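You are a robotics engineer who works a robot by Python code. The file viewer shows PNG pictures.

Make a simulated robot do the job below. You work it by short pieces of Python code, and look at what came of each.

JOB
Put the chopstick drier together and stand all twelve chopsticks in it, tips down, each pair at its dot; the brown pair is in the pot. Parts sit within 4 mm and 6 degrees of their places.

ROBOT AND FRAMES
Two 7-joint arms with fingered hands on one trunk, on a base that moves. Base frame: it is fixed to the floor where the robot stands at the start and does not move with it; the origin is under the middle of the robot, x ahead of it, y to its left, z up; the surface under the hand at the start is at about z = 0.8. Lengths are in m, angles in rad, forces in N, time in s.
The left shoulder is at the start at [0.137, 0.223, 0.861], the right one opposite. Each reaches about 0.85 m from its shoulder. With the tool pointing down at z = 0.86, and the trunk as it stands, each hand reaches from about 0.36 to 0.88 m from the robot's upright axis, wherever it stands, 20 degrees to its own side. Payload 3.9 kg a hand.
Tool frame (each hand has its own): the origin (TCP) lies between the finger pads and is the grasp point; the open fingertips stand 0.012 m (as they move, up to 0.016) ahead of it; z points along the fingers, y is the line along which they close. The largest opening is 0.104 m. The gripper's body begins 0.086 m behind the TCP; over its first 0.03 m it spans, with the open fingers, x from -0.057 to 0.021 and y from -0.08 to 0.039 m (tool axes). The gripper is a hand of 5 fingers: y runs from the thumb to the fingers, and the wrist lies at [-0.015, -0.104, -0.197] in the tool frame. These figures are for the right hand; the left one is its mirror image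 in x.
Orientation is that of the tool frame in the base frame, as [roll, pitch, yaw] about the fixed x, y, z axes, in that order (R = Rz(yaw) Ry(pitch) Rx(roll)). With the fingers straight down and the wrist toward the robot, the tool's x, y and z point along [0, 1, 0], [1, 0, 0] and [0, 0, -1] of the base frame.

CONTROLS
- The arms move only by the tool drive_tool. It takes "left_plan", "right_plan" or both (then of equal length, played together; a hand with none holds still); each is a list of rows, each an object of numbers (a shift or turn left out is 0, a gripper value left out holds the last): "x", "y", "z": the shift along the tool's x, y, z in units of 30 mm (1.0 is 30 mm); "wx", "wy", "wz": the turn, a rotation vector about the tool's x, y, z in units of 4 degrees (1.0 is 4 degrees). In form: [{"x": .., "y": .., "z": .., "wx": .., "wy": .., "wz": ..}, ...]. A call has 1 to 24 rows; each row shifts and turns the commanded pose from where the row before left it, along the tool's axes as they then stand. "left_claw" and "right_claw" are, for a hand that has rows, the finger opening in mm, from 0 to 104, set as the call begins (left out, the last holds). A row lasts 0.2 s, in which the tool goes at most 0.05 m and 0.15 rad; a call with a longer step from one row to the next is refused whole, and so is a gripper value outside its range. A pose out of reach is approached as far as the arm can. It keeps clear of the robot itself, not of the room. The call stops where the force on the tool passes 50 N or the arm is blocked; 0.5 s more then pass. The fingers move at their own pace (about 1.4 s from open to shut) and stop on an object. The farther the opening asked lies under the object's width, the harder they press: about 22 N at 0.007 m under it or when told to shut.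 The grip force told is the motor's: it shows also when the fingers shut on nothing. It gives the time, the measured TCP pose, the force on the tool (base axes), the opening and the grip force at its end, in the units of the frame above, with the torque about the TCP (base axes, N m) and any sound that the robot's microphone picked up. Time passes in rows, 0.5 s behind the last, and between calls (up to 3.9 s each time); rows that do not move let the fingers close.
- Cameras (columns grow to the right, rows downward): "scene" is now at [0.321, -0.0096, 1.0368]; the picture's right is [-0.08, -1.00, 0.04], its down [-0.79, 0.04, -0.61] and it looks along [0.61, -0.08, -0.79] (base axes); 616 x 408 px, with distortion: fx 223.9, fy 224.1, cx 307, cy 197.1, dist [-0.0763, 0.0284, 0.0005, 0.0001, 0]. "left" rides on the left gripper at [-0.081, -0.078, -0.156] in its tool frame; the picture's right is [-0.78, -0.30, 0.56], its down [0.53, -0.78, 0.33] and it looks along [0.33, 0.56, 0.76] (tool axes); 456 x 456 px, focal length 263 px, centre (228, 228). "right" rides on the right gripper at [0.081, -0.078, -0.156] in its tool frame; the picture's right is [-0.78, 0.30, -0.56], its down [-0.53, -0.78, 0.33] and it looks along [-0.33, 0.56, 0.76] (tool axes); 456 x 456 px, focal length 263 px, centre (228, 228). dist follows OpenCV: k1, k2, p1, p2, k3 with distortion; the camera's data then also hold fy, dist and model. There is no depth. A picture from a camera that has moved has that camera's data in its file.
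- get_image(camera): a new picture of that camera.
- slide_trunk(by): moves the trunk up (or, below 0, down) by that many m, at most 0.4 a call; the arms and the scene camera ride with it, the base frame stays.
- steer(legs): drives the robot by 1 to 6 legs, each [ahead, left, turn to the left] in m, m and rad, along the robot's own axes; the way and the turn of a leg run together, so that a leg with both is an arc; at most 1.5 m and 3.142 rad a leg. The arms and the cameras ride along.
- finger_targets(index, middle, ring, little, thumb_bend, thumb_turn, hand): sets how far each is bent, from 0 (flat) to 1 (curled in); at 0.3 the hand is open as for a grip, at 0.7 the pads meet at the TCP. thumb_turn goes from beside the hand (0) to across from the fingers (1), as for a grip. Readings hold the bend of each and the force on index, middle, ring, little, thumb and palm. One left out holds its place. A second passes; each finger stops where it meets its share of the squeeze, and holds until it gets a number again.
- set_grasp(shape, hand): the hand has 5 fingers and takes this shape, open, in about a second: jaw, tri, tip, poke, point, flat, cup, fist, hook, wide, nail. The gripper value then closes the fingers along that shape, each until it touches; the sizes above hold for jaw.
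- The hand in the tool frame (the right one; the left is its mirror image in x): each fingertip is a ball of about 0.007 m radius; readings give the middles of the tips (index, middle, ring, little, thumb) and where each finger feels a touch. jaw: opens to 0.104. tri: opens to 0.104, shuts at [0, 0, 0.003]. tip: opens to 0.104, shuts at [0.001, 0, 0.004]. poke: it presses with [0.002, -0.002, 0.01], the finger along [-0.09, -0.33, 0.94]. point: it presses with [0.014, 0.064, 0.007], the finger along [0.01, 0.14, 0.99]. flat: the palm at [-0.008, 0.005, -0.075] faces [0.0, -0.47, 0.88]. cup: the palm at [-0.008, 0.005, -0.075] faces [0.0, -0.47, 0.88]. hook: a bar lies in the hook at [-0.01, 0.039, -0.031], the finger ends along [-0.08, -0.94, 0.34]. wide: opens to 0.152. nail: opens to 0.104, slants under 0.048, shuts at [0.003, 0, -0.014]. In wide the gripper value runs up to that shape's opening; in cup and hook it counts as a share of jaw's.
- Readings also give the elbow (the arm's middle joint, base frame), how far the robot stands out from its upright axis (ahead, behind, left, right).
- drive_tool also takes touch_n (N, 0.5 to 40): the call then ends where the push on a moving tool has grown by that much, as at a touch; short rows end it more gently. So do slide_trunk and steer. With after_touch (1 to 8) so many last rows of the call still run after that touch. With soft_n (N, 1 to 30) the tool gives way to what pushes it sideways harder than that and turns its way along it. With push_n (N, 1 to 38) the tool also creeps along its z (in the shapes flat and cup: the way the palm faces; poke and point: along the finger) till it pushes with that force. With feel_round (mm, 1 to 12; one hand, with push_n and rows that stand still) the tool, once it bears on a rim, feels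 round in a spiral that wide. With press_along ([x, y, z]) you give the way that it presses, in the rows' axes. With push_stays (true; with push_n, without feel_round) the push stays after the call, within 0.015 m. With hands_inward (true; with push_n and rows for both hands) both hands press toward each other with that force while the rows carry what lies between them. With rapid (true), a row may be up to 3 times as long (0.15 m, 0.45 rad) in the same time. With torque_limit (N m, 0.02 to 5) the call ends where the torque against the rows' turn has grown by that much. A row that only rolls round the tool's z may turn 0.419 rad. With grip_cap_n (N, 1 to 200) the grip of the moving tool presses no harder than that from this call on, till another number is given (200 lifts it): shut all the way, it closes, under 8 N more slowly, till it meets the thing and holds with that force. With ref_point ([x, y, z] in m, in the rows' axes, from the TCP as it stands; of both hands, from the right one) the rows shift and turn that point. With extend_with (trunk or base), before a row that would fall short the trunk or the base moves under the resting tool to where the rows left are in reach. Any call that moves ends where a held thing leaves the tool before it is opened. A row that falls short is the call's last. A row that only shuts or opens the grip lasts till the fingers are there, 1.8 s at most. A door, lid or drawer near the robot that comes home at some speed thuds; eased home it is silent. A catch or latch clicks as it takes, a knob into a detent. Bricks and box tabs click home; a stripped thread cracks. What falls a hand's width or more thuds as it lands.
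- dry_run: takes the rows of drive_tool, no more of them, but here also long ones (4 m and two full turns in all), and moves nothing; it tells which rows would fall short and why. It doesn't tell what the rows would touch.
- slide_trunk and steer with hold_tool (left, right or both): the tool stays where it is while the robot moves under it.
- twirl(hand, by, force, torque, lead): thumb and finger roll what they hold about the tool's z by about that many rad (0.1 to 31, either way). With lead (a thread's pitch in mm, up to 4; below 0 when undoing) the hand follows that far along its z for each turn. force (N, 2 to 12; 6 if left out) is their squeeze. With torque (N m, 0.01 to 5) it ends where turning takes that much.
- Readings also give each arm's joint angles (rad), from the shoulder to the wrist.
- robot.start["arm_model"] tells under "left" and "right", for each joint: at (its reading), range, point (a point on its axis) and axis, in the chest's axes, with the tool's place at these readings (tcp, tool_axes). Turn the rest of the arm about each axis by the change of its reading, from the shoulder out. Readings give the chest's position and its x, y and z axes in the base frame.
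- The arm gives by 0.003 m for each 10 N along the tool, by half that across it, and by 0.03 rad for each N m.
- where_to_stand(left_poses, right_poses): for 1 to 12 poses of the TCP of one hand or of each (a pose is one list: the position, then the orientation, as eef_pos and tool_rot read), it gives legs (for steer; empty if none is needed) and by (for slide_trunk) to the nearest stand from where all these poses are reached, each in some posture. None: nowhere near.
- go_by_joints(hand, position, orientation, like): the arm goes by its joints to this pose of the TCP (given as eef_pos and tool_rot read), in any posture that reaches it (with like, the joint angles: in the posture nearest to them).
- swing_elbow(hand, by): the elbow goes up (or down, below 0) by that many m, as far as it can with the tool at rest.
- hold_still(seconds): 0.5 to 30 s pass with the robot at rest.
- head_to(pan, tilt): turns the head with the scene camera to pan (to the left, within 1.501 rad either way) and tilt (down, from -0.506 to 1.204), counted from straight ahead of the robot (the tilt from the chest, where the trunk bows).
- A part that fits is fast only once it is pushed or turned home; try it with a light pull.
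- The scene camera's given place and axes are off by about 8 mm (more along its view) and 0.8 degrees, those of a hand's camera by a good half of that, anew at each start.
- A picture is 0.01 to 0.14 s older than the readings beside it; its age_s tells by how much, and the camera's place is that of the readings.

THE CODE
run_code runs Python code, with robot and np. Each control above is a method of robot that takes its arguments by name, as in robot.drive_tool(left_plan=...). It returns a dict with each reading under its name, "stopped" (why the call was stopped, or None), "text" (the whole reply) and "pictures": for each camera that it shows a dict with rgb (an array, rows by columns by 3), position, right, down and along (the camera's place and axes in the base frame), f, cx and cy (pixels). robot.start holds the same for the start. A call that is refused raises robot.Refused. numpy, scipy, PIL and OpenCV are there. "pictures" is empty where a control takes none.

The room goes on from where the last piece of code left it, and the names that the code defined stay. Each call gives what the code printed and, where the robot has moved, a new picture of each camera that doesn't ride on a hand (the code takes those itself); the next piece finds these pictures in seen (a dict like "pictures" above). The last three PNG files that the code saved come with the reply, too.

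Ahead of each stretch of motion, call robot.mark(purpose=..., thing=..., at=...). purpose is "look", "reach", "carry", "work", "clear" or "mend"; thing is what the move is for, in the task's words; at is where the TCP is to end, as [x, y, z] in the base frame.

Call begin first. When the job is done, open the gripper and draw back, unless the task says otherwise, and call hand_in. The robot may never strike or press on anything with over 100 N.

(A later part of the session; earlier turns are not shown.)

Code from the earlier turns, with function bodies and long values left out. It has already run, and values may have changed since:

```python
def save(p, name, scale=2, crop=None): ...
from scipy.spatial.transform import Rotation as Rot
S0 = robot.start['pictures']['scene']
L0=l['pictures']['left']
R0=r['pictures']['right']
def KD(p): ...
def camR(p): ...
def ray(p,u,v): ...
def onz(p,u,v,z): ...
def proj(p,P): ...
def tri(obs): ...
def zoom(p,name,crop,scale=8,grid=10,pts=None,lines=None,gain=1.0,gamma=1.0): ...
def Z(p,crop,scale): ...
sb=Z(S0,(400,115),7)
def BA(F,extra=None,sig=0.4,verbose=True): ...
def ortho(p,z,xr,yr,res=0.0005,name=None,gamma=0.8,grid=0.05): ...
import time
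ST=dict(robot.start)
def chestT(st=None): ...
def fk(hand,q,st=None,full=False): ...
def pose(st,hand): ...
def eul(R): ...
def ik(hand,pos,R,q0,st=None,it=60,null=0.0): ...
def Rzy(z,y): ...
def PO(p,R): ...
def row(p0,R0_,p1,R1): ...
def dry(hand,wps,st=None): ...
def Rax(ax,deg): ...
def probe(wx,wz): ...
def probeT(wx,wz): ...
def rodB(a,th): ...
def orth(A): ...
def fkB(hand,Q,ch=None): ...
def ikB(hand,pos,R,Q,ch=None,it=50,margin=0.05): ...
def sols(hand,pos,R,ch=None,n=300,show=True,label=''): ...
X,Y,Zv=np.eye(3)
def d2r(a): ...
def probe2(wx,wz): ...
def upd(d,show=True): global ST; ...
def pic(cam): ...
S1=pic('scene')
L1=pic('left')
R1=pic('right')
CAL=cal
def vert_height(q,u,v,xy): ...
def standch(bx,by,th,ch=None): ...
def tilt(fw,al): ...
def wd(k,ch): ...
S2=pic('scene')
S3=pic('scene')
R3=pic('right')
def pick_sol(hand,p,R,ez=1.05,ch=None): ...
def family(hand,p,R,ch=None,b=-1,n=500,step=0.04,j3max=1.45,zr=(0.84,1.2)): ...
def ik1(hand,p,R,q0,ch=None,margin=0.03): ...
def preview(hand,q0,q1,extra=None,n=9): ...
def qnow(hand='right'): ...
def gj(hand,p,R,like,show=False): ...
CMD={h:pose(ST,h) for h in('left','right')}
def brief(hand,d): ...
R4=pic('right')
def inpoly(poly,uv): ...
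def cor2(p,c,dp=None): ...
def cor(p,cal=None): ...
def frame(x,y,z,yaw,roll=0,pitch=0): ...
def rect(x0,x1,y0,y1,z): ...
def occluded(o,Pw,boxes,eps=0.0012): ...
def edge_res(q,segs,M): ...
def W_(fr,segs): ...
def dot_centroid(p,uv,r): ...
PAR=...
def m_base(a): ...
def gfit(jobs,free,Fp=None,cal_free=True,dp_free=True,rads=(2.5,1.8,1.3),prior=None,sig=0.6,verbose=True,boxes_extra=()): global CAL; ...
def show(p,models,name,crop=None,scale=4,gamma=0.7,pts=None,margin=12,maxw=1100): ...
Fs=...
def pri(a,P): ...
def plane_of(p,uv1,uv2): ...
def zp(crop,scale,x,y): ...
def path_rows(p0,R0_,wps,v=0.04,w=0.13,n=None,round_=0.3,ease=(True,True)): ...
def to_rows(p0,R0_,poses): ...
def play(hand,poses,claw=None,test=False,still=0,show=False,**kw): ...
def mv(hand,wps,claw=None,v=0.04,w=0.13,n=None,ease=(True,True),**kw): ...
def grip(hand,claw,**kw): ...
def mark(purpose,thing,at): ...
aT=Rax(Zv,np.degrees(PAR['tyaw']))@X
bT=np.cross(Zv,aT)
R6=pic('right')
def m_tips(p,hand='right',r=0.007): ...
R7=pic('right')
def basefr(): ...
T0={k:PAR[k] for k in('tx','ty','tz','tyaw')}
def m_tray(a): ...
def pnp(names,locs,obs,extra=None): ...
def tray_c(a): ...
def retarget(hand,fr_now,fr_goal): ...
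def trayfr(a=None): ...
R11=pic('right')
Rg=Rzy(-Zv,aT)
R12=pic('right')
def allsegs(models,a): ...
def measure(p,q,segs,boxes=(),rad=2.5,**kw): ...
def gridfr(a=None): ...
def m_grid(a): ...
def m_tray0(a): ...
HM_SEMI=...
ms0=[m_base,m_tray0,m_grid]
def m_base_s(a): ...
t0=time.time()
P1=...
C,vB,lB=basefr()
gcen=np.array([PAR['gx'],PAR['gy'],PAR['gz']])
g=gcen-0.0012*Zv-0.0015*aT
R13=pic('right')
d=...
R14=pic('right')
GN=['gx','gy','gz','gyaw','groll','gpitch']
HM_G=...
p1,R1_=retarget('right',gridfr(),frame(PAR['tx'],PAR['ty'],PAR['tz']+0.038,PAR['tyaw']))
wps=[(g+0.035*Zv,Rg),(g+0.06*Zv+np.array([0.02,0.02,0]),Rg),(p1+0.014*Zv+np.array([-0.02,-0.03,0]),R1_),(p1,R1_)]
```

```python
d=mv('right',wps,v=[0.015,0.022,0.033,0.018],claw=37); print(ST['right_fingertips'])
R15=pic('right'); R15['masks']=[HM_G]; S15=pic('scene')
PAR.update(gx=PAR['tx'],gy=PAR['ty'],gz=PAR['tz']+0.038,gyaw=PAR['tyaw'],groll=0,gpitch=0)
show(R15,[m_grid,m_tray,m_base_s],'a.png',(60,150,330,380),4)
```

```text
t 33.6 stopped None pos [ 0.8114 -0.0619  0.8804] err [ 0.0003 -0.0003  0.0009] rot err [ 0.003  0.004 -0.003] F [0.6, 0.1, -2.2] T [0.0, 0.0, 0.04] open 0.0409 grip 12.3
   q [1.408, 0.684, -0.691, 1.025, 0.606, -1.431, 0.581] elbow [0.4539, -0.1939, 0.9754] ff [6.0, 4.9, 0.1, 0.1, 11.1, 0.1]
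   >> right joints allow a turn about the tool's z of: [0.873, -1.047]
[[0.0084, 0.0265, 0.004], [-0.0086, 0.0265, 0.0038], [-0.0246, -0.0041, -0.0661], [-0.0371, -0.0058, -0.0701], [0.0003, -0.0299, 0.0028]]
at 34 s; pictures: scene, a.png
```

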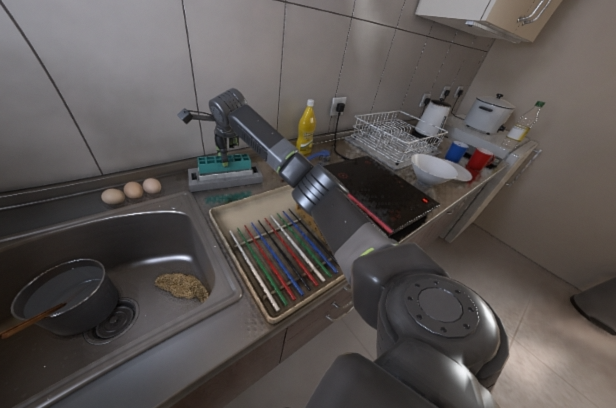

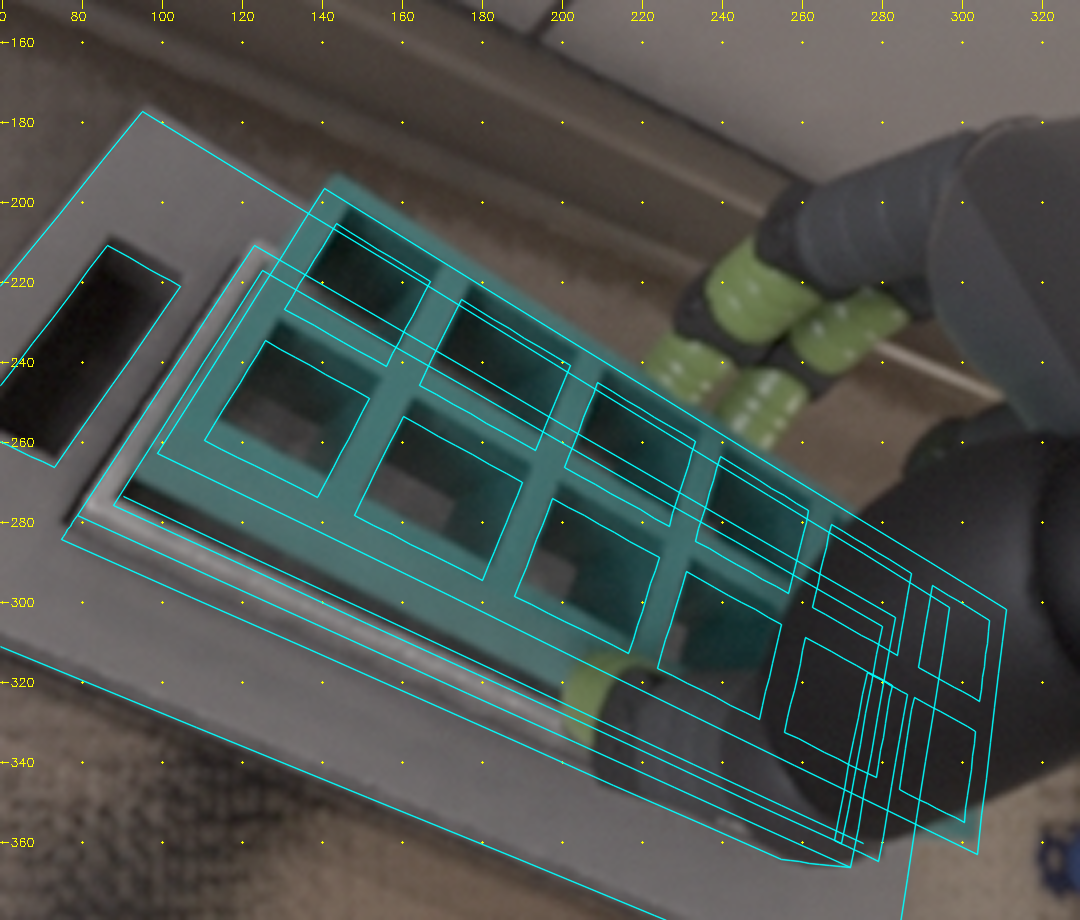

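```python
r15=Z(R15,(60,150),4)
def grid_c(a):
    W,L=a['gW']/2,a['gL']/2;H=a['gH']
    return W_(gridfr(a),[(W,L,0),(-W,-L,0),(-W,L,-H),(-W+a['gO'],L-a['gO'],0),(W-a['gO'],L-a['gO'],0),(-a['gT']/2,a['gT']/2,0)])
pnp(GN,grid_c,[(0,r15(335,173)),(1,r15(973,843)),(2,r15(132,483)),(3,r15(213,415)),(4,r15(348,205)),(5,r15(665,535))])
gfit([(R15,[m_grid,m_tray,m_base_s]),(S15,[m_grid,m_tray,m_base_s])],GN,cal_free=False,rads=(2,1.5,1.3))
def rel(fr,fr0):
    return fr0[0].T@(fr[1]-fr0[1]),np.degrees(Rot.from_matrix(fr0[0].T@fr[0]).as_rotvec())
print(rel(gridfr(),trayfr()))
show(R15,[m_grid,m_tray],'a.png',(60,180,320,380),4)
```

```text
{'gx': 0.8122, 'gy': -0.0615, 'gz': 0.8806, 'gyaw': -0.0794, 'groll': 0.0086, 'gpitch': 0.0263} res [-0.2 -0.1  0.8 -0.6 -0.5 -1.4  1.   0.1 -0.5  0.5 -0.6  1.5]
gx=0.8106(0.2) gy=-0.0618(0.1) gz=0.8808(0.3) gyaw=-0.0774(2.0) groll=0.0178(3.3) gpitch=0.0057(3.9)
edges n/median|r| [(496, 0.25), (181, 0.22)]
dp [[-0.7, -0.4, -0.7, 0.1, 2.1, 0.9], [-0.1, -0.0, 0.1, -0.5, -0.2, -0.1]]
(array([ 0.0013, -0.0003,  0.0381]), array([ 1.0189,  0.3239, -0.3589]))
at 34 s; pictures: a.png
```

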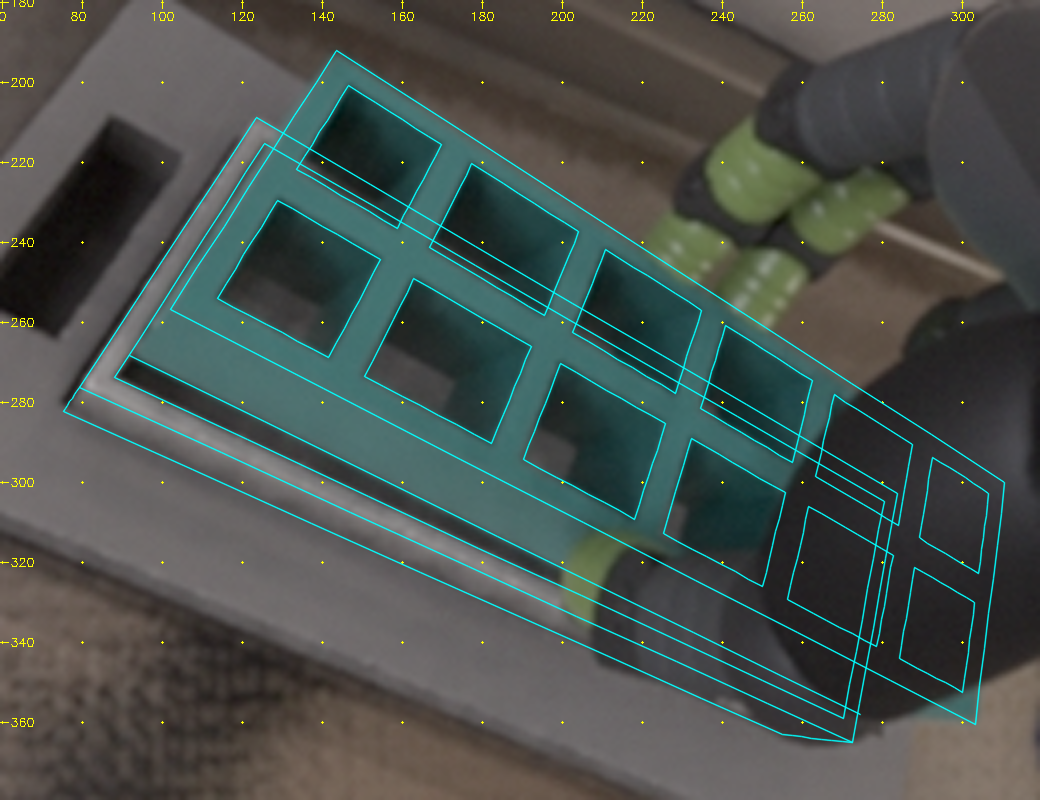

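```python
p1,R1_=retarget('right',gridfr(),frame(PAR['tx'],PAR['ty'],PAR['tz']+0.035,PAR['tyaw']))
poses=[(p1,R1_)]+[(p1-dz*Zv,R1_) for dz in (0.003,0.006,0.010,0.015,0.019,0.022,0.025,0.028)]
z0=ST['right_eef_pos'][2]
d=play('right',poses,touch_n=3); print('sank',z0-ST['right_eef_pos'][2])
R16=pic('right'); R16['masks']=[HM_G]
PAR.update(gx=PAR['tx'],gy=PAR['ty'],gz=PAR['gz']-(z0-ST['right_eef_pos'][2]),gyaw=PAR['tyaw'],groll=0,gpitch=0)
gfit([(R16,[m_grid,m_tray,m_base_s])],GN,cal_free=False,rads=(2.5,1.5,1.3))
print(rel(gridfr(),trayfr()))
show(R16,[m_grid,m_tray],'a.png',(70,170,320,380),4)
```

```text
t 35.9 stopped stopped in row 9 (right hand): the force on the tool changed by as much as was asked; the commanded pose now lies on the row's line, as far along as the tool got pos [ 0.8116 -0.0598  0.8561] err [0.0018 0.0015 0.0077] rot err [ 0.003  0.001 -0.007] F [-0.2, -0.2, -0.8] T [-0.05, -0.05, 0.03] open 0.0409 grip 12.4
   q [1.36, 0.684, -0.695, 1.04, 0.585, -1.396, 0.597] elbow [0.449, -0.1969, 0.9652] ff [6.1, 6.3, 0.0, 0.0, 11.3, 0.0]
   >> right joints allow a turn about the tool's z of: [1.047, -1.047]
   >> stopped in row 9 (right hand): the force on the tool changed by as much as was asked; the commanded pose now lies on the row's line, as far along as the tool got
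sank 0.02429999999999999
gx=0.8095(0.1) gy=-0.0610(0.1) gz=0.8575(0.4) gyaw=-0.0733(2.0) groll=-0.0086(4.0) gpitch=-0.0052(5.9)
edges n/median|r| [(504, 0.27)]
dp [[0.1, 0.1, -0.6, 1.1, 2.0, -0.4]]
(array([0.0002, 0.0005, 0.0148]), array([-0.4953, -0.2992, -0.1263]))
at 36 s; pictures: scene, a.png
```

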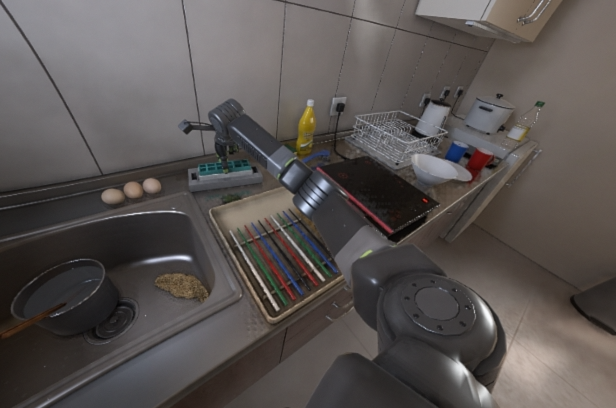

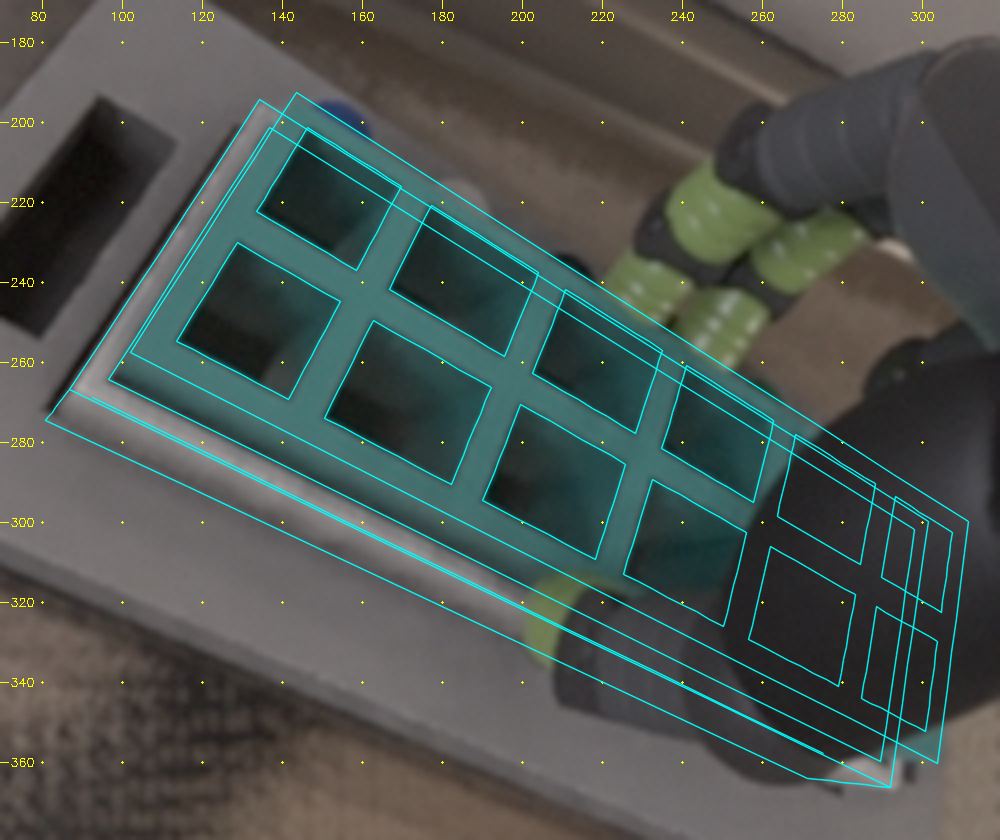

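```python
p,R=CMD['right']
mark('clear','tip grid of the chopstick drier',p+0.07*Zv)
poses=[(p,R),(p+0.0005*Zv,R)]+path_rows(p,R,[(p+0.03*Zv,R),(p+0.075*Zv-0.035*vB,R)],v=0.02,ease=(True,False))
d=play('right',poses,claw=57)
R17=pic('right'); R17['masks']=R12['masks']; S17=pic('scene')
PAR['gz']=PAR['tz']+0.011
gfit([(R17,[m_grid,m_tray,m_base_s]),(S17,[m_grid,m_tray,m_base_s])],GN,cal_free=False,rads=(2.5,1.5,1.3))
print(rel(gridfr(),trayfr()))
show(R17,[m_grid,m_tray,m_base_s],'a.png',(80,170,300,360),5)
```

```text
t 38.8 stopped None pos [ 0.7749 -0.0583  0.9302] err [-0.0018 -0.0013 -0.0009] rot err [-0.001  0.     0.001] F [0.1, -0.1, -0.8] T [0.01, -0.01, -0.03] open 0.0572 grip 0.0
   q [1.424, 0.733, -0.656, 1.234, 0.613, -1.62, 0.628] elbow [0.45, -0.212, 0.9847] ff [0.0, 0.0, 0.0, 0.0, 0.0, 0.1]
   >> right joints allow a turn about the tool's z of: [1.222, -1.396]
gx=0.8093(0.2) gy=-0.0613(0.1) gz=0.8554(0.5) gyaw=-0.0752(2.5) groll=-0.0002(4.8) gpitch=0.0025(6.1)
edges n/median|r| [(517, 0.14), (171, 0.26)]
dp [[1.1, 0.5, -0.8, 0.3, 2.0, 2.9], [-0.2, -0.0, 0.2, -0.8, -0.3, 0.0]]
(array([0.    , 0.0001, 0.0126]), array([-0.0088,  0.1437, -0.2301]))
at 39 s; pictures: scene, a.png
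```

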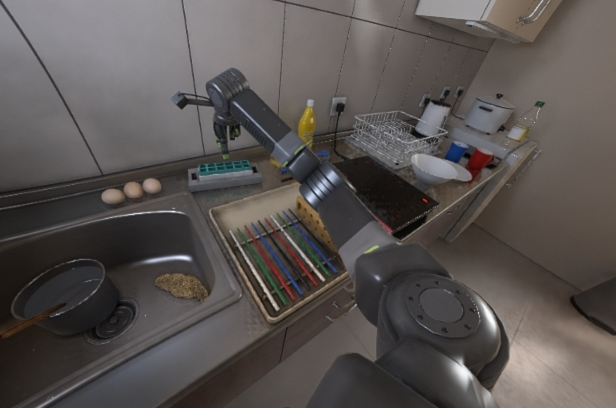

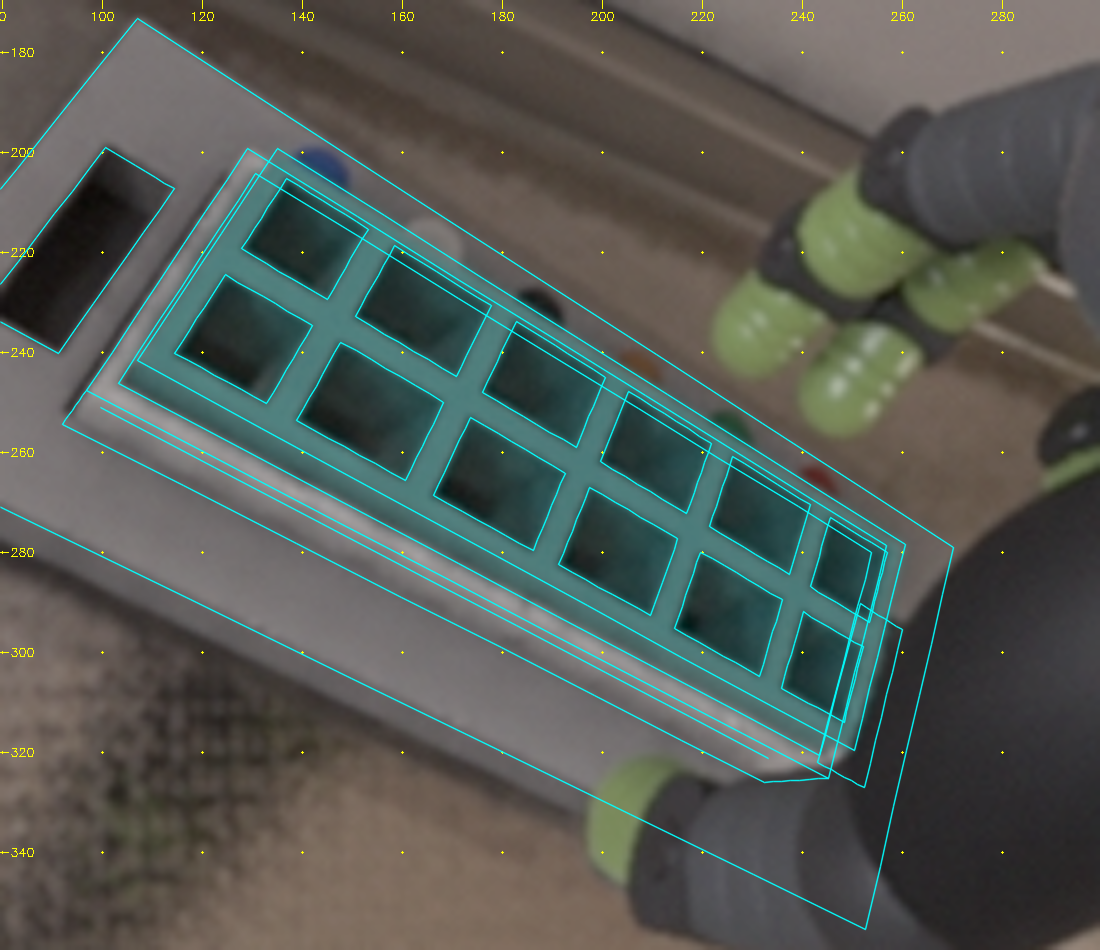

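```python
REF={}
def ofr(n,a=None):
    a=a or PAR; R,t=frame(a[n+'x'],a[n+'y'],a[n+'z'],a[n+'yaw'],a[n+'roll'],a[n+'pitch']); return R@REF[n],t
def oset(n,R,t):
    REF[n]=np.array(R); PAR.update({n+'x':t[0],n+'y':t[1],n+'z':t[2],n+'yaw':0.,n+'roll':0.,n+'pitch':0.})
def ON(n): return [n+k for k in('x','y','z','yaw','roll','pitch')]
def boxedges(lo,hi):
    x0,y0,z0=lo;x1,y1,z1=hi
    return rect(x0,x1,y0,y1,z0)+rect(x0,x1,y0,y1,z1)+[((x,y,z0),(x,y,z1)) for x in(x0,x1) for y in(y0,y1)]
PAR.update(pW=0.058,pT=0.0135,pH=0.125,plW=0.038,plH=0.018,puW=0.034,puH=0.031,phz=0.017,phH=0.008,phW=0.007,
           kL=0.232,kW=0.058,kT=0.013,kmo=0.0992,kmW=0.036,kmT=0.015,kr=0.005,kP=0.028,kR=0.022)
def post_geo(a):
    w,t,H=a['pW']/2,a['pT']/2,a['pH']; lw,uw=a['plW']/2,a['puW']/2; top=H+a['puH']; lb=-a['plH']
    s=[((x,y,0),(x,y,H)) for x in(-w,w) for y in(-t,t)]
    s+=[((x,-t,z),(x,t,z)) for x in(-w,w) for z in(0,H)]
    s+=[((sg*w,y,0),(sg*lw,y,0)) for sg in(-1,1) for y in(-t,t)]+[((sg*w,y,H),(sg*uw,y,H)) for sg in(-1,1) for y in(-t,t)]
    s+=[((x,y,lb),(x,y,0)) for x in(-lw,lw) for y in(-t,t)]+rect(-lw,lw,-t,t,lb)
    s+=[((x,y,H),(x,y,top)) for x in(-uw,uw) for y in(-t,t)]+rect(-uw,uw,-t,t,top)
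    z0,z1=H+a['phz']-a['phH']/2,H+a['phz']+a['phH']/2; hw=a['phW']/2
    s+=[((-uw,-hw,z0),(-uw,hw,z0)),((-uw,hw,z0),(-uw,hw,z1)),((-uw,hw,z1),(-uw,-hw,z1)),((-uw,-hw,z1),(-uw,-hw,z0))]
    return s,[((-w,-t,0),(w,t,H)),((-lw,-t,lb),(lw,t,0.003)),((-uw,-t,H-0.003),(uw,t,top))]
def mk(n,geo):
    def m(a):
        fr=ofr(n,a); s,b=geo(a); return W_(fr,s),[(fr,lo,hi) for lo,hi in b]
    return m
def circ(cx,cy,z,r,n=8):
    c=[(cx+r*np.cos(t),cy+r*np.sin(t),z) for t in np.linspace(0,2*np.pi,n+1)]; return [(c[i],c[i+1]) for i in range(n)]
def plate_geo(a):
    w,L,t=a['kW']/2,a['kL']/2,a['kT']/2
    s=boxedges((-w,-L,-t),(w,L,t))
    for z in(t,-t):
        for sg in(1,-1): s+=rect(-a['kmW']/2,a['kmW']/2,sg*a['kmo']-a['kmT']/2,sg*a['kmo']+a['kmT']/2,z)
    return s,[((-w,-L,-t),(w,L,t))]
m_p1=mk('P1',post_geo); m_p2=mk('P2',post_geo); m_k=mk('K',plate_geo)
Rly=np.stack([-Zv,-bT,-aT],1)
oset('P1',Rly,P1['p1_hole']+0.142*aT-0.017*Zv); oset('P2',Rly,P1['p2_hole']+0.142*aT-0.0165*Zv)
# plate: local x = down, local z = right (thumb side), y = z cross x
Rk=np.stack([-Zv,np.cross(-bT,-Zv),-bT],1)
oset('K',Rk,np.array([0.4675,-0.2385,0.8325]))
ms=[m_p1,m_p2,m_k]
show(S0,ms,'a.png'); show(R0,ms,'b.png',maxw=900); show(S2,ms,'c.png',maxw=900)
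```

```text
at 39 s; pictures: a.png, b.png, c.png
```

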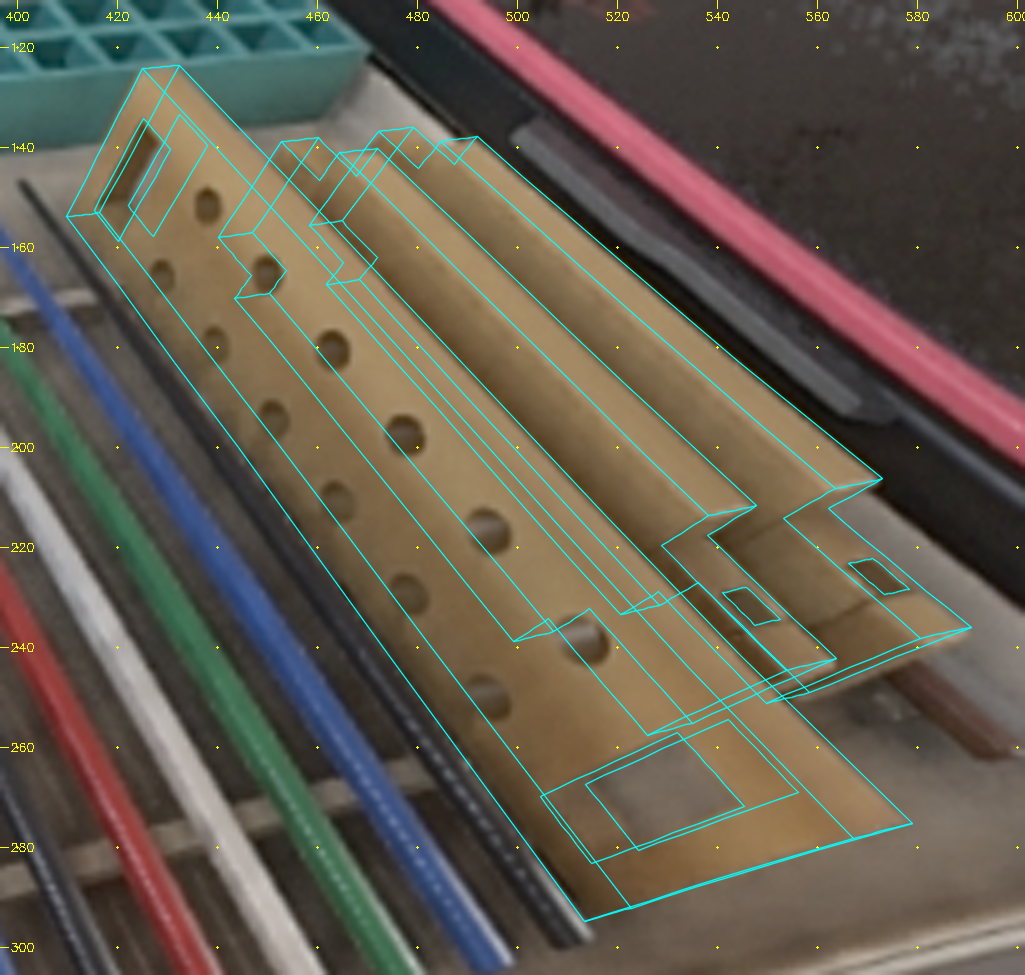

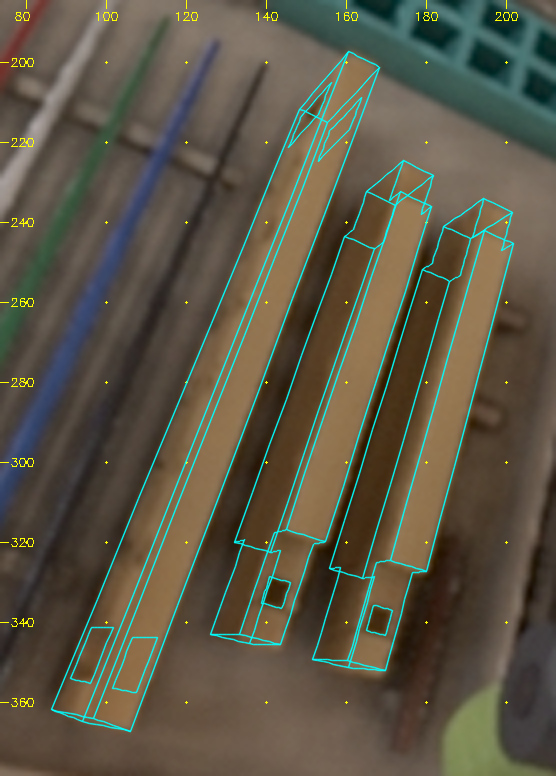

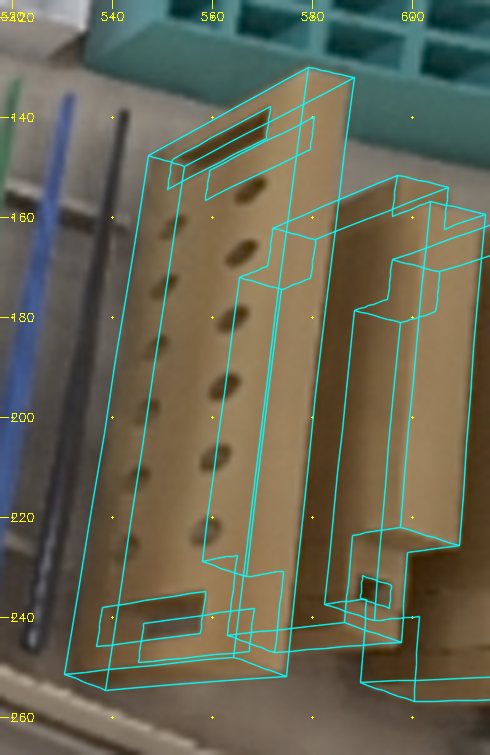

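```python
fr_=[n+k for n in('P1','P2','K') for k in('x','y','z','yaw')]+['pW','pT','pH','plW','plH','puW','puH','phz','phH','phW','kL','kW','kT','kmo','kmW','kmT']
gfit([(p,ms) for p in (S0,S1,S2,R0,R1,R3,R4,R12)],fr_,cal_free=False,dp_free=False,rads=(1.8,1.3),prior=lambda a,P:[(a['P1z']-a['P2z'])/0.0002,(a['P1z']-a['pW']/2-a['Kz']+a['kW']/2)/0.0003])
# holes on the plate's left face from S0
Rk_,tk=ofr('K'); 
def onplane(p,u,v,R,t,zl):
    o,d=ray(cor(p),u,v); a=R.T@(o-t); b=R.T@d; return a+b*(zl-a[2])/b[2]
for xy in [(270,260),(353,355),(445,463),(546,581),(662,716),(794,868),(205,358),(280,455),(362,560),(452,676),(552,804),(663,949)]:
    print(onplane(*sb(*xy),Rk_,tk,-PAR['kT']/2)[:2],end=' ')
print()
for xy in [(755,860),(833,876),(785,833),(805,904)]: print(onplane(*sb(*xy),Rk_,tk,-PAR['kT']/2)[:2],end=' ')
zoom(R12,'a.png',(20,310,200,456),6,gamma=0.7)
zoom(R13,'b.png',(20,300,220,456),6,gamma=0.7)
```

```text
P1x=0.5422(0.1) P1y=-0.2651(0.1) P1z=0.8331(0.1) P1yaw=0.0019(0.9) P2x=0.5473(0.1) P2y=-0.3007(0.1) P2z=0.8332(0.2) P2yaw=0.0015(1.1) Kx=0.4678(0.1) Ky=-0.2385(0.1) Kz=0.8334(0.1) Kyaw=0.0009(0.6) pW=0.0542(0.3) pT=0.0145(0.1) pH=0.1245(0.2) plW=0.0382(0.3) plH=0.0177(0.1) puW=0.0311(0.3) puH=0.0322(0.2) phz=0.0170(0.3) phH=0.0087(0.4) phW=0.0077(0.4) kL=0.2321(0.1) kW=0.0553(0.2) kT=0.0124(0.1) kmo=0.0991(0.1) kmW=0.0333(0.3) kmT=0.0152(0.2)
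edges n/median|r| [(395, 0.17), (227, 0.15), (234, 0.19), (361, 0.23), (302, 0.22), (101, 0.23), (68, 0.26), (156, 0.26)]
[-0.0139  0.0699] [-0.014  0.042] [-0.0138  0.0138] [-0.0139 -0.0139] [-0.0141 -0.0421] [-0.0143 -0.0701] [0.0142 0.0705] [0.0143 0.0419] [0.0142 0.0137] [ 0.0141 -0.0144] [ 0.0138 -0.0423] [ 0.0138 -0.0702] 
[-0.0101 -0.0664] [-0.0183 -0.0735] [-0.017  -0.0655] [-0.0117 -0.0748]
at 39 s; pictures: a.png, b.png
```

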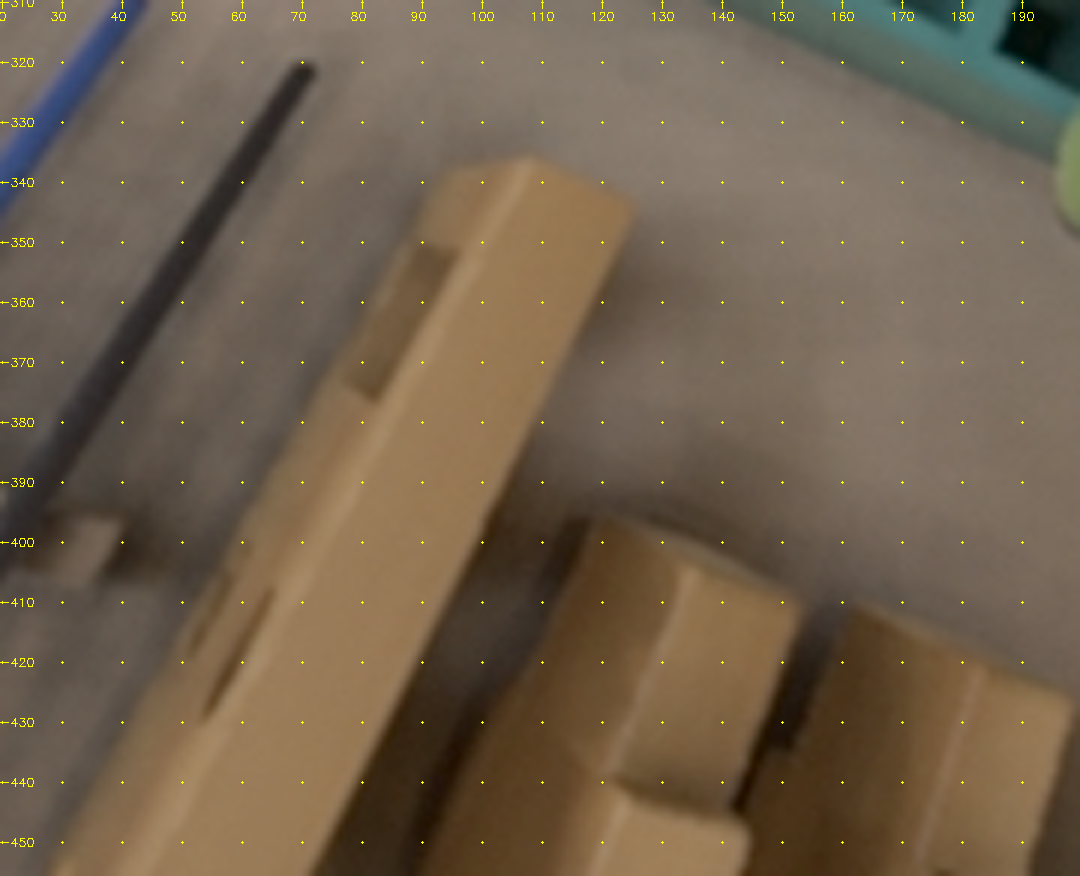

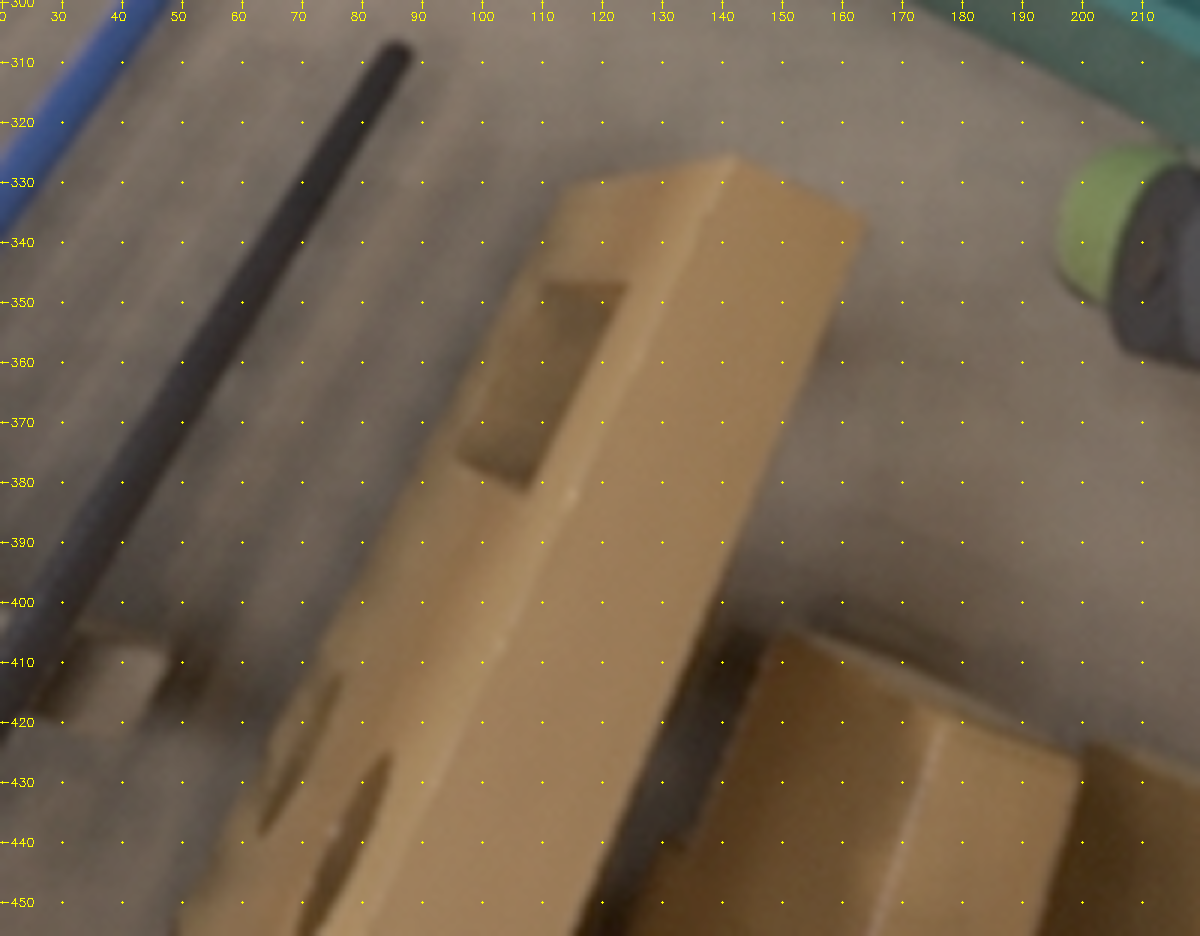

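```python
def tool_pt(p,u,v,xt,hand='right'):
    pos,R=pose(p['st'],hand); q=cor2(p,CAL[p['cam']]); o,d=ray(q,u,v); a=R.T@(o-pos); b=R.T@d; return a+b*(xt-a[0])/b[0]
zoom(R7,'a.png',(200,200,280,330),9,gamma=0.55)
zoom(R11,'b.png',(200,195,280,335),9,gamma=0.55)
```

```text
at 39 s; pictures: a.png, b.png
```

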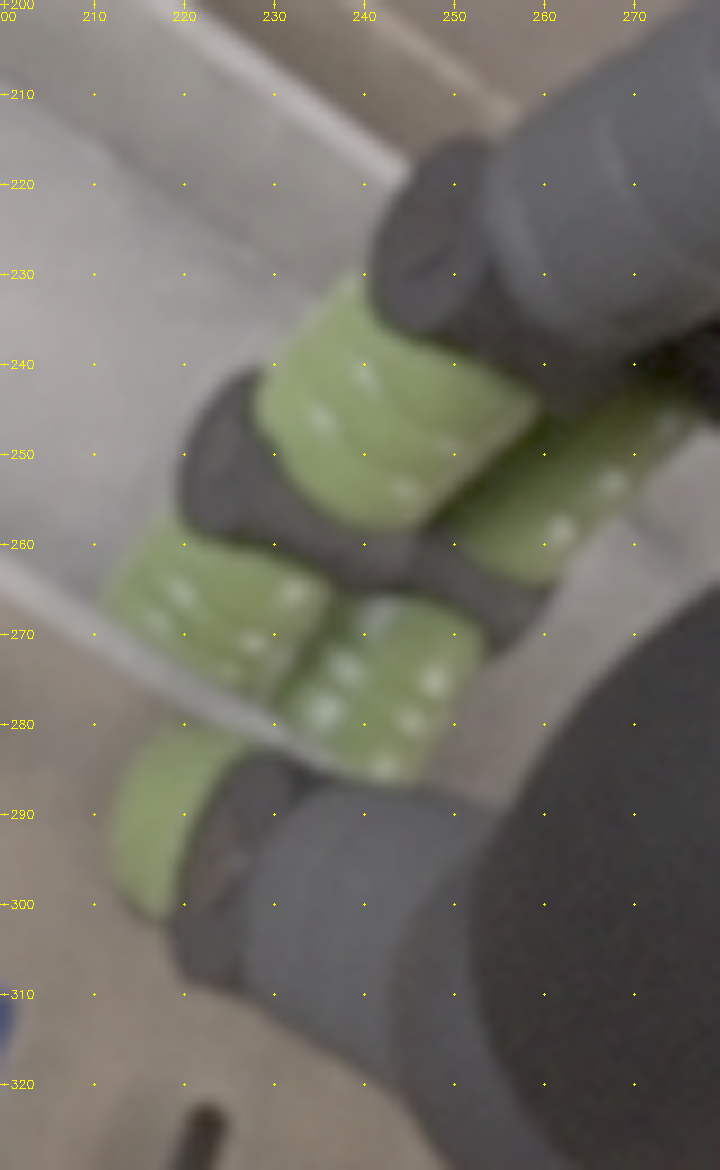

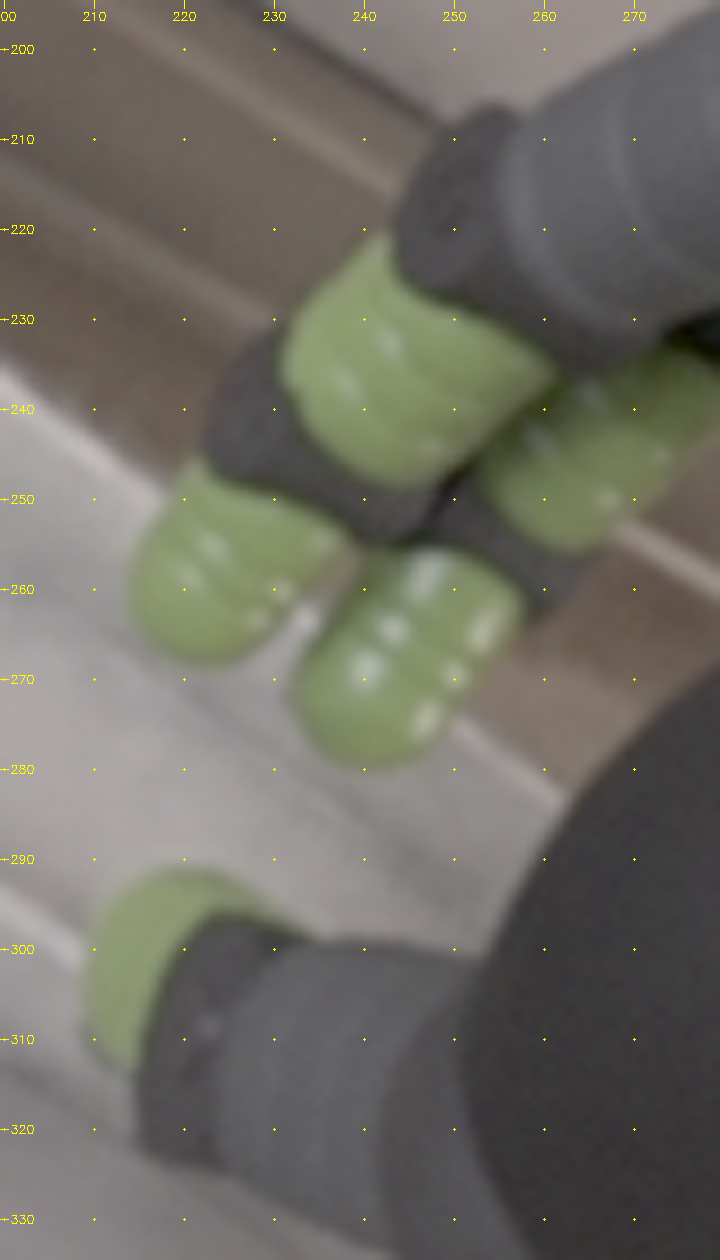

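```python
print('closed DIP',tool_pt(R7,223.5,251,0.0165),'PIP',tool_pt(R7,246.5,225,0.018),'thumb IP',tool_pt(R7,223,294,0.011))
print('15mm   DIP',tool_pt(R11,226.5,240,0.0172),'PIP',tool_pt(R11,249.5,216,0.0185),'thumb IP',tool_pt(R11,220,308,0.011))
al=15
def post_grasp(fr,h=0.072,inside=0.005,al=15):
    R,t=fr; z=R@np.array([np.cos(d2r(al)),0,-np.sin(d2r(al))]); y=R@np.array([0,-1,0])
    return t+R@np.array([-PAR['pW']/2+inside,0,h]),Rzy(z,y)
gp,gR=post_grasp(ofr('P2')); print(gp,gR)
family('right',gp+0.06*Zv,gR,b=1); print('at grasp'); family('right',gp,gR,b=1)
Rb=Rax(Zv,np.degrees(PAR['byaw']))
for sg in(1,-1):
    pp_,pR=post_grasp((Rb,C+sg*PAR['so']*lB+0.03*Zv)); print('place',sg,pp_); family('right',pp_,pR,b=1)
```

```text
closed DIP [ 0.0165  0.0103 -0.0095] PIP [ 0.018   0.0221 -0.0319] thumb IP [ 0.011 -0.02  -0.018]
15mm   DIP [ 0.0172  0.023  -0.0069] PIP [ 0.0185  0.0331 -0.0308] thumb IP [ 0.011  -0.0265 -0.0182]
[ 0.4761 -0.3111  0.8553] [[-0.9558 -0.1444  0.2561]
 [-0.1394  0.9895  0.0374]
 [-0.2588 -0.     -0.9659]]
       [-0.29  1.09  1.2   1.74 -1.26  1.96  1.79] [ 0.22 -0.42  0.92]
       [-0.71  1.14  1.4   1.74 -1.12  1.76  1.71] [ 0.19 -0.44  0.97]
       [-1.09  1.15  1.6   1.74 -1.    1.62  1.63] [ 0.17 -0.45  1.01]
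at grasp
       [-0.21  0.95  1.09  1.76 -1.4   1.96  1.69] [ 0.21 -0.4   0.88]
       [-0.53  1.03  1.18  1.76 -1.26  1.76  1.64] [ 0.18 -0.42  0.92]
       [-0.82  1.08  1.3   1.76 -1.14  1.6   1.58] [ 0.16 -0.44  0.97]
place 1 [0.7946 0.0393 0.9297]
       [ 1.04 -0.04 -0.15  1.15  1.96  1.46 -0.65] [0.38 0.   0.85]
       [ 1.21  0.29 -0.78  1.15  2.56  1.77 -0.4 ] [ 0.43 -0.08  0.9 ]
       [ 1.71  0.43 -1.8   1.15 -2.79  1.83  0.14] [ 0.47 -0.1   1.03]
       [ 1.87  0.37 -2.12  1.15 -2.5   1.74  0.29] [ 0.47 -0.08  1.08]
       [ 2.02  0.25 -2.46  1.15 -2.2   1.6   0.43] [ 0.46 -0.05  1.12]
place -1 [ 0.7788 -0.1585  0.9297]
       [ 0.82  0.62 -0.32  1.61  2.58  1.59 -0.64] [ 0.38 -0.22  0.84]
       [ 0.93  0.79 -0.59  1.61  2.78  1.69 -0.45] [ 0.4  -0.25  0.89]
       [ 1.87  0.97 -2.01  1.61 -2.81  1.7   0.21] [ 0.43 -0.28  1.06]
       [ 2.07  0.89 -2.32  1.61 -2.66  1.64  0.36] [ 0.44 -0.26  1.1 ]
at 39 s; pictures: none, as the robot has not moved
```

```python
# coarse room model: boxes in counter axes (aT,bT) ; returns least clearance of arm spheres
Rct=Rax(Zv,8.2)
def cbox(c,size,R=Rct): return (R,np.array(c,float),np.array(size,float)/2)
ROOM={'counter':cbox(np.array([0.2945,0,0.41])+0.33*aT,[0.66,3,0.83]),
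      'wall':cbox(np.array([0.925,0,1.0])+0.1*aT,[0.2,3,2]),
      'cooker':cbox([0.565,-0.55,0.825],[0.36,0.33,0.06]),
      'bottle':cbox([0.925,-0.42,0.91],[0.07,0.09,0.24]),
      'rack':cbox([0.83,-0.95,0.88],[0.45,0.4,0.17]),
      'bowl':cbox([0.55,-0.98,0.84],[0.26,0.26,0.1]),
      'parts':cbox([0.472,-0.275,0.833],[0.24,0.09,0.056]),
      'spout':cbox([0.60,0.36,1.07],[0.05,0.05,0.18]),
      'arc':cbox([0.63,0.45,1.16],[0.09,0.22,0.07]),
      'drier':cbox(C+0.0*Zv,[0.097,0.233,0.056],Rb)}
def sdist(P,box):
    R,c,h=box; d=np.abs((P-c)@R)-h; return np.linalg.norm(np.maximum(d,0),axis=-1)+np.minimum(d.max(-1),0)
HS=np.array([[0,0,0,0.016],[0,0.025,-0.03,0.018],[0,-0.03,-0.03,0.016],[-0.035,0.025,-0.04,0.02],[-0.017,0.02,-0.08,0.04],[0,-0.045,-0.07,0.024],[-0.015,-0.02,-0.12,0.04],[-0.015,-0.06,-0.15,0.04],[0.081,-0.078,-0.156,0.03],[0.04,-0.085,-0.17,0.02]])
def spheres(hand,Q,obj=None):
    p,Rt,pts,_=fkB(hand,Q); S=[];names=[]
    for f in(0.5,0.75,1.0): S.append(np.concatenate([pts[:,1]+f*(pts[:,3]-pts[:,1]),np.full((len(Q),1),0.062)],1)); names.append('upper%.2f'%f)
    for f in(0.25,0.5,0.75,1.0): S.append(np.concatenate([pts[:,3]+f*(pts[:,5]-pts[:,3]),np.full((len(Q),1),0.05)],1)); names.append('fore%.2f'%f)
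    for i,h in enumerate(list(HS)+([] if obj is None else list(obj))):
        c=np.array(h[:3])*([-1,1,1] if hand=='left' and i<len(HS) else 1); S.append(np.concatenate([p+Rt@c,np.full((len(Q),1),h[3])],1)); names.append(('hand%d'%i) if i<len(HS) else 'obj%d'%(i-len(HS)))
    return np.stack(S,1),names
def clearance(hand,Q,obj=None,top=4):
    S,names=spheres(hand,np.atleast_2d(Q),obj); out=[]
    for k,b in ROOM.items():
        D=sdist(S[...,:3],b)-S[...,3]; i,j=np.unravel_index(D.argmin(),D.shape); out.append((round(float(D[i,j]),3),k,names[j],int(i)))
    return sorted(out)[:top]
gp,gR=post_grasp(ofr('P2'),inside=0.006)
qh,e,pt=ik1('right',gp+0.07*Zv,gR,[-0.9,1.15,1.5,1.74,-1.06,1.69,1.67]); print(qh,e,pt[3])
preview('right',qnow(),qh); print(clearance('right',np.linspace(qnow(),qh,41)))
```

```text
[-0.8968  1.1608  1.5253  1.7341 -1.0579  1.7104  1.6857] 6.829170961278299e-17 [ 0.1808 -0.442   0.9918]
tcp [ 0.77 -0.06  0.93] z [-0.01 -0.02 -1.  ] elb [ 0.45 -0.21  0.98] wr [ 0.67 -0.06  1.13] cam [0.71 0.03 1.09]
tcp [ 0.84 -0.11  0.91] z [ 0.35  0.13 -0.93] elb [ 0.42 -0.24  0.93] wr [ 0.67 -0.13  1.06] cam [ 0.73 -0.04  1.05]
tcp [ 0.86 -0.2   0.93] z [ 0.67  0.14 -0.73] elb [ 0.38 -0.28  0.89] wr [ 0.65 -0.2   1.01] cam [ 0.71 -0.11  1.02]
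tcp [ 0.84 -0.27  0.97] z [ 0.88  0.11 -0.46] elb [ 0.33 -0.32  0.87] wr [ 0.62 -0.28  0.97] cam [ 0.67 -0.19  1.  ]
tcp [ 0.78 -0.3   1.02] z [ 0.96  0.16 -0.24] elb [ 0.29 -0.35  0.86] wr [ 0.57 -0.35  0.97] cam [ 0.6  -0.24  0.99]
tcp [ 0.71 -0.29  1.04] z [ 0.93  0.32 -0.2 ] elb [ 0.24 -0.39  0.88] wr [ 0.53 -0.4   0.98] cam [ 0.53 -0.29  0.98]
tcp [ 0.64 -0.26  1.01] z [ 0.8   0.46 -0.4 ] elb [ 0.21 -0.41  0.91] wr [ 0.49 -0.43  1.02] cam [ 0.47 -0.34  0.97]
tcp [ 0.56 -0.26  0.96] z [ 0.57  0.38 -0.73] elb [ 0.19 -0.43  0.95] wr [ 0.47 -0.44  1.07] cam [ 0.41 -0.38  1.  ]
tcp [ 0.48 -0.31  0.92] z [ 0.26  0.04 -0.97] elb [ 0.18 -0.44  0.99] wr [ 0.46 -0.42  1.12] cam [ 0.37 -0.41  1.05]
[(-0.051, 'parts', 'upper1.00', 13), (-0.021, 'counter', 'upper1.00', 15), (0.015, 'cooker', 'fore0.25', 22), (0.041, 'drier', 'hand0', 5)]
at 39 s; pictures: none, as the robot has not moved
```

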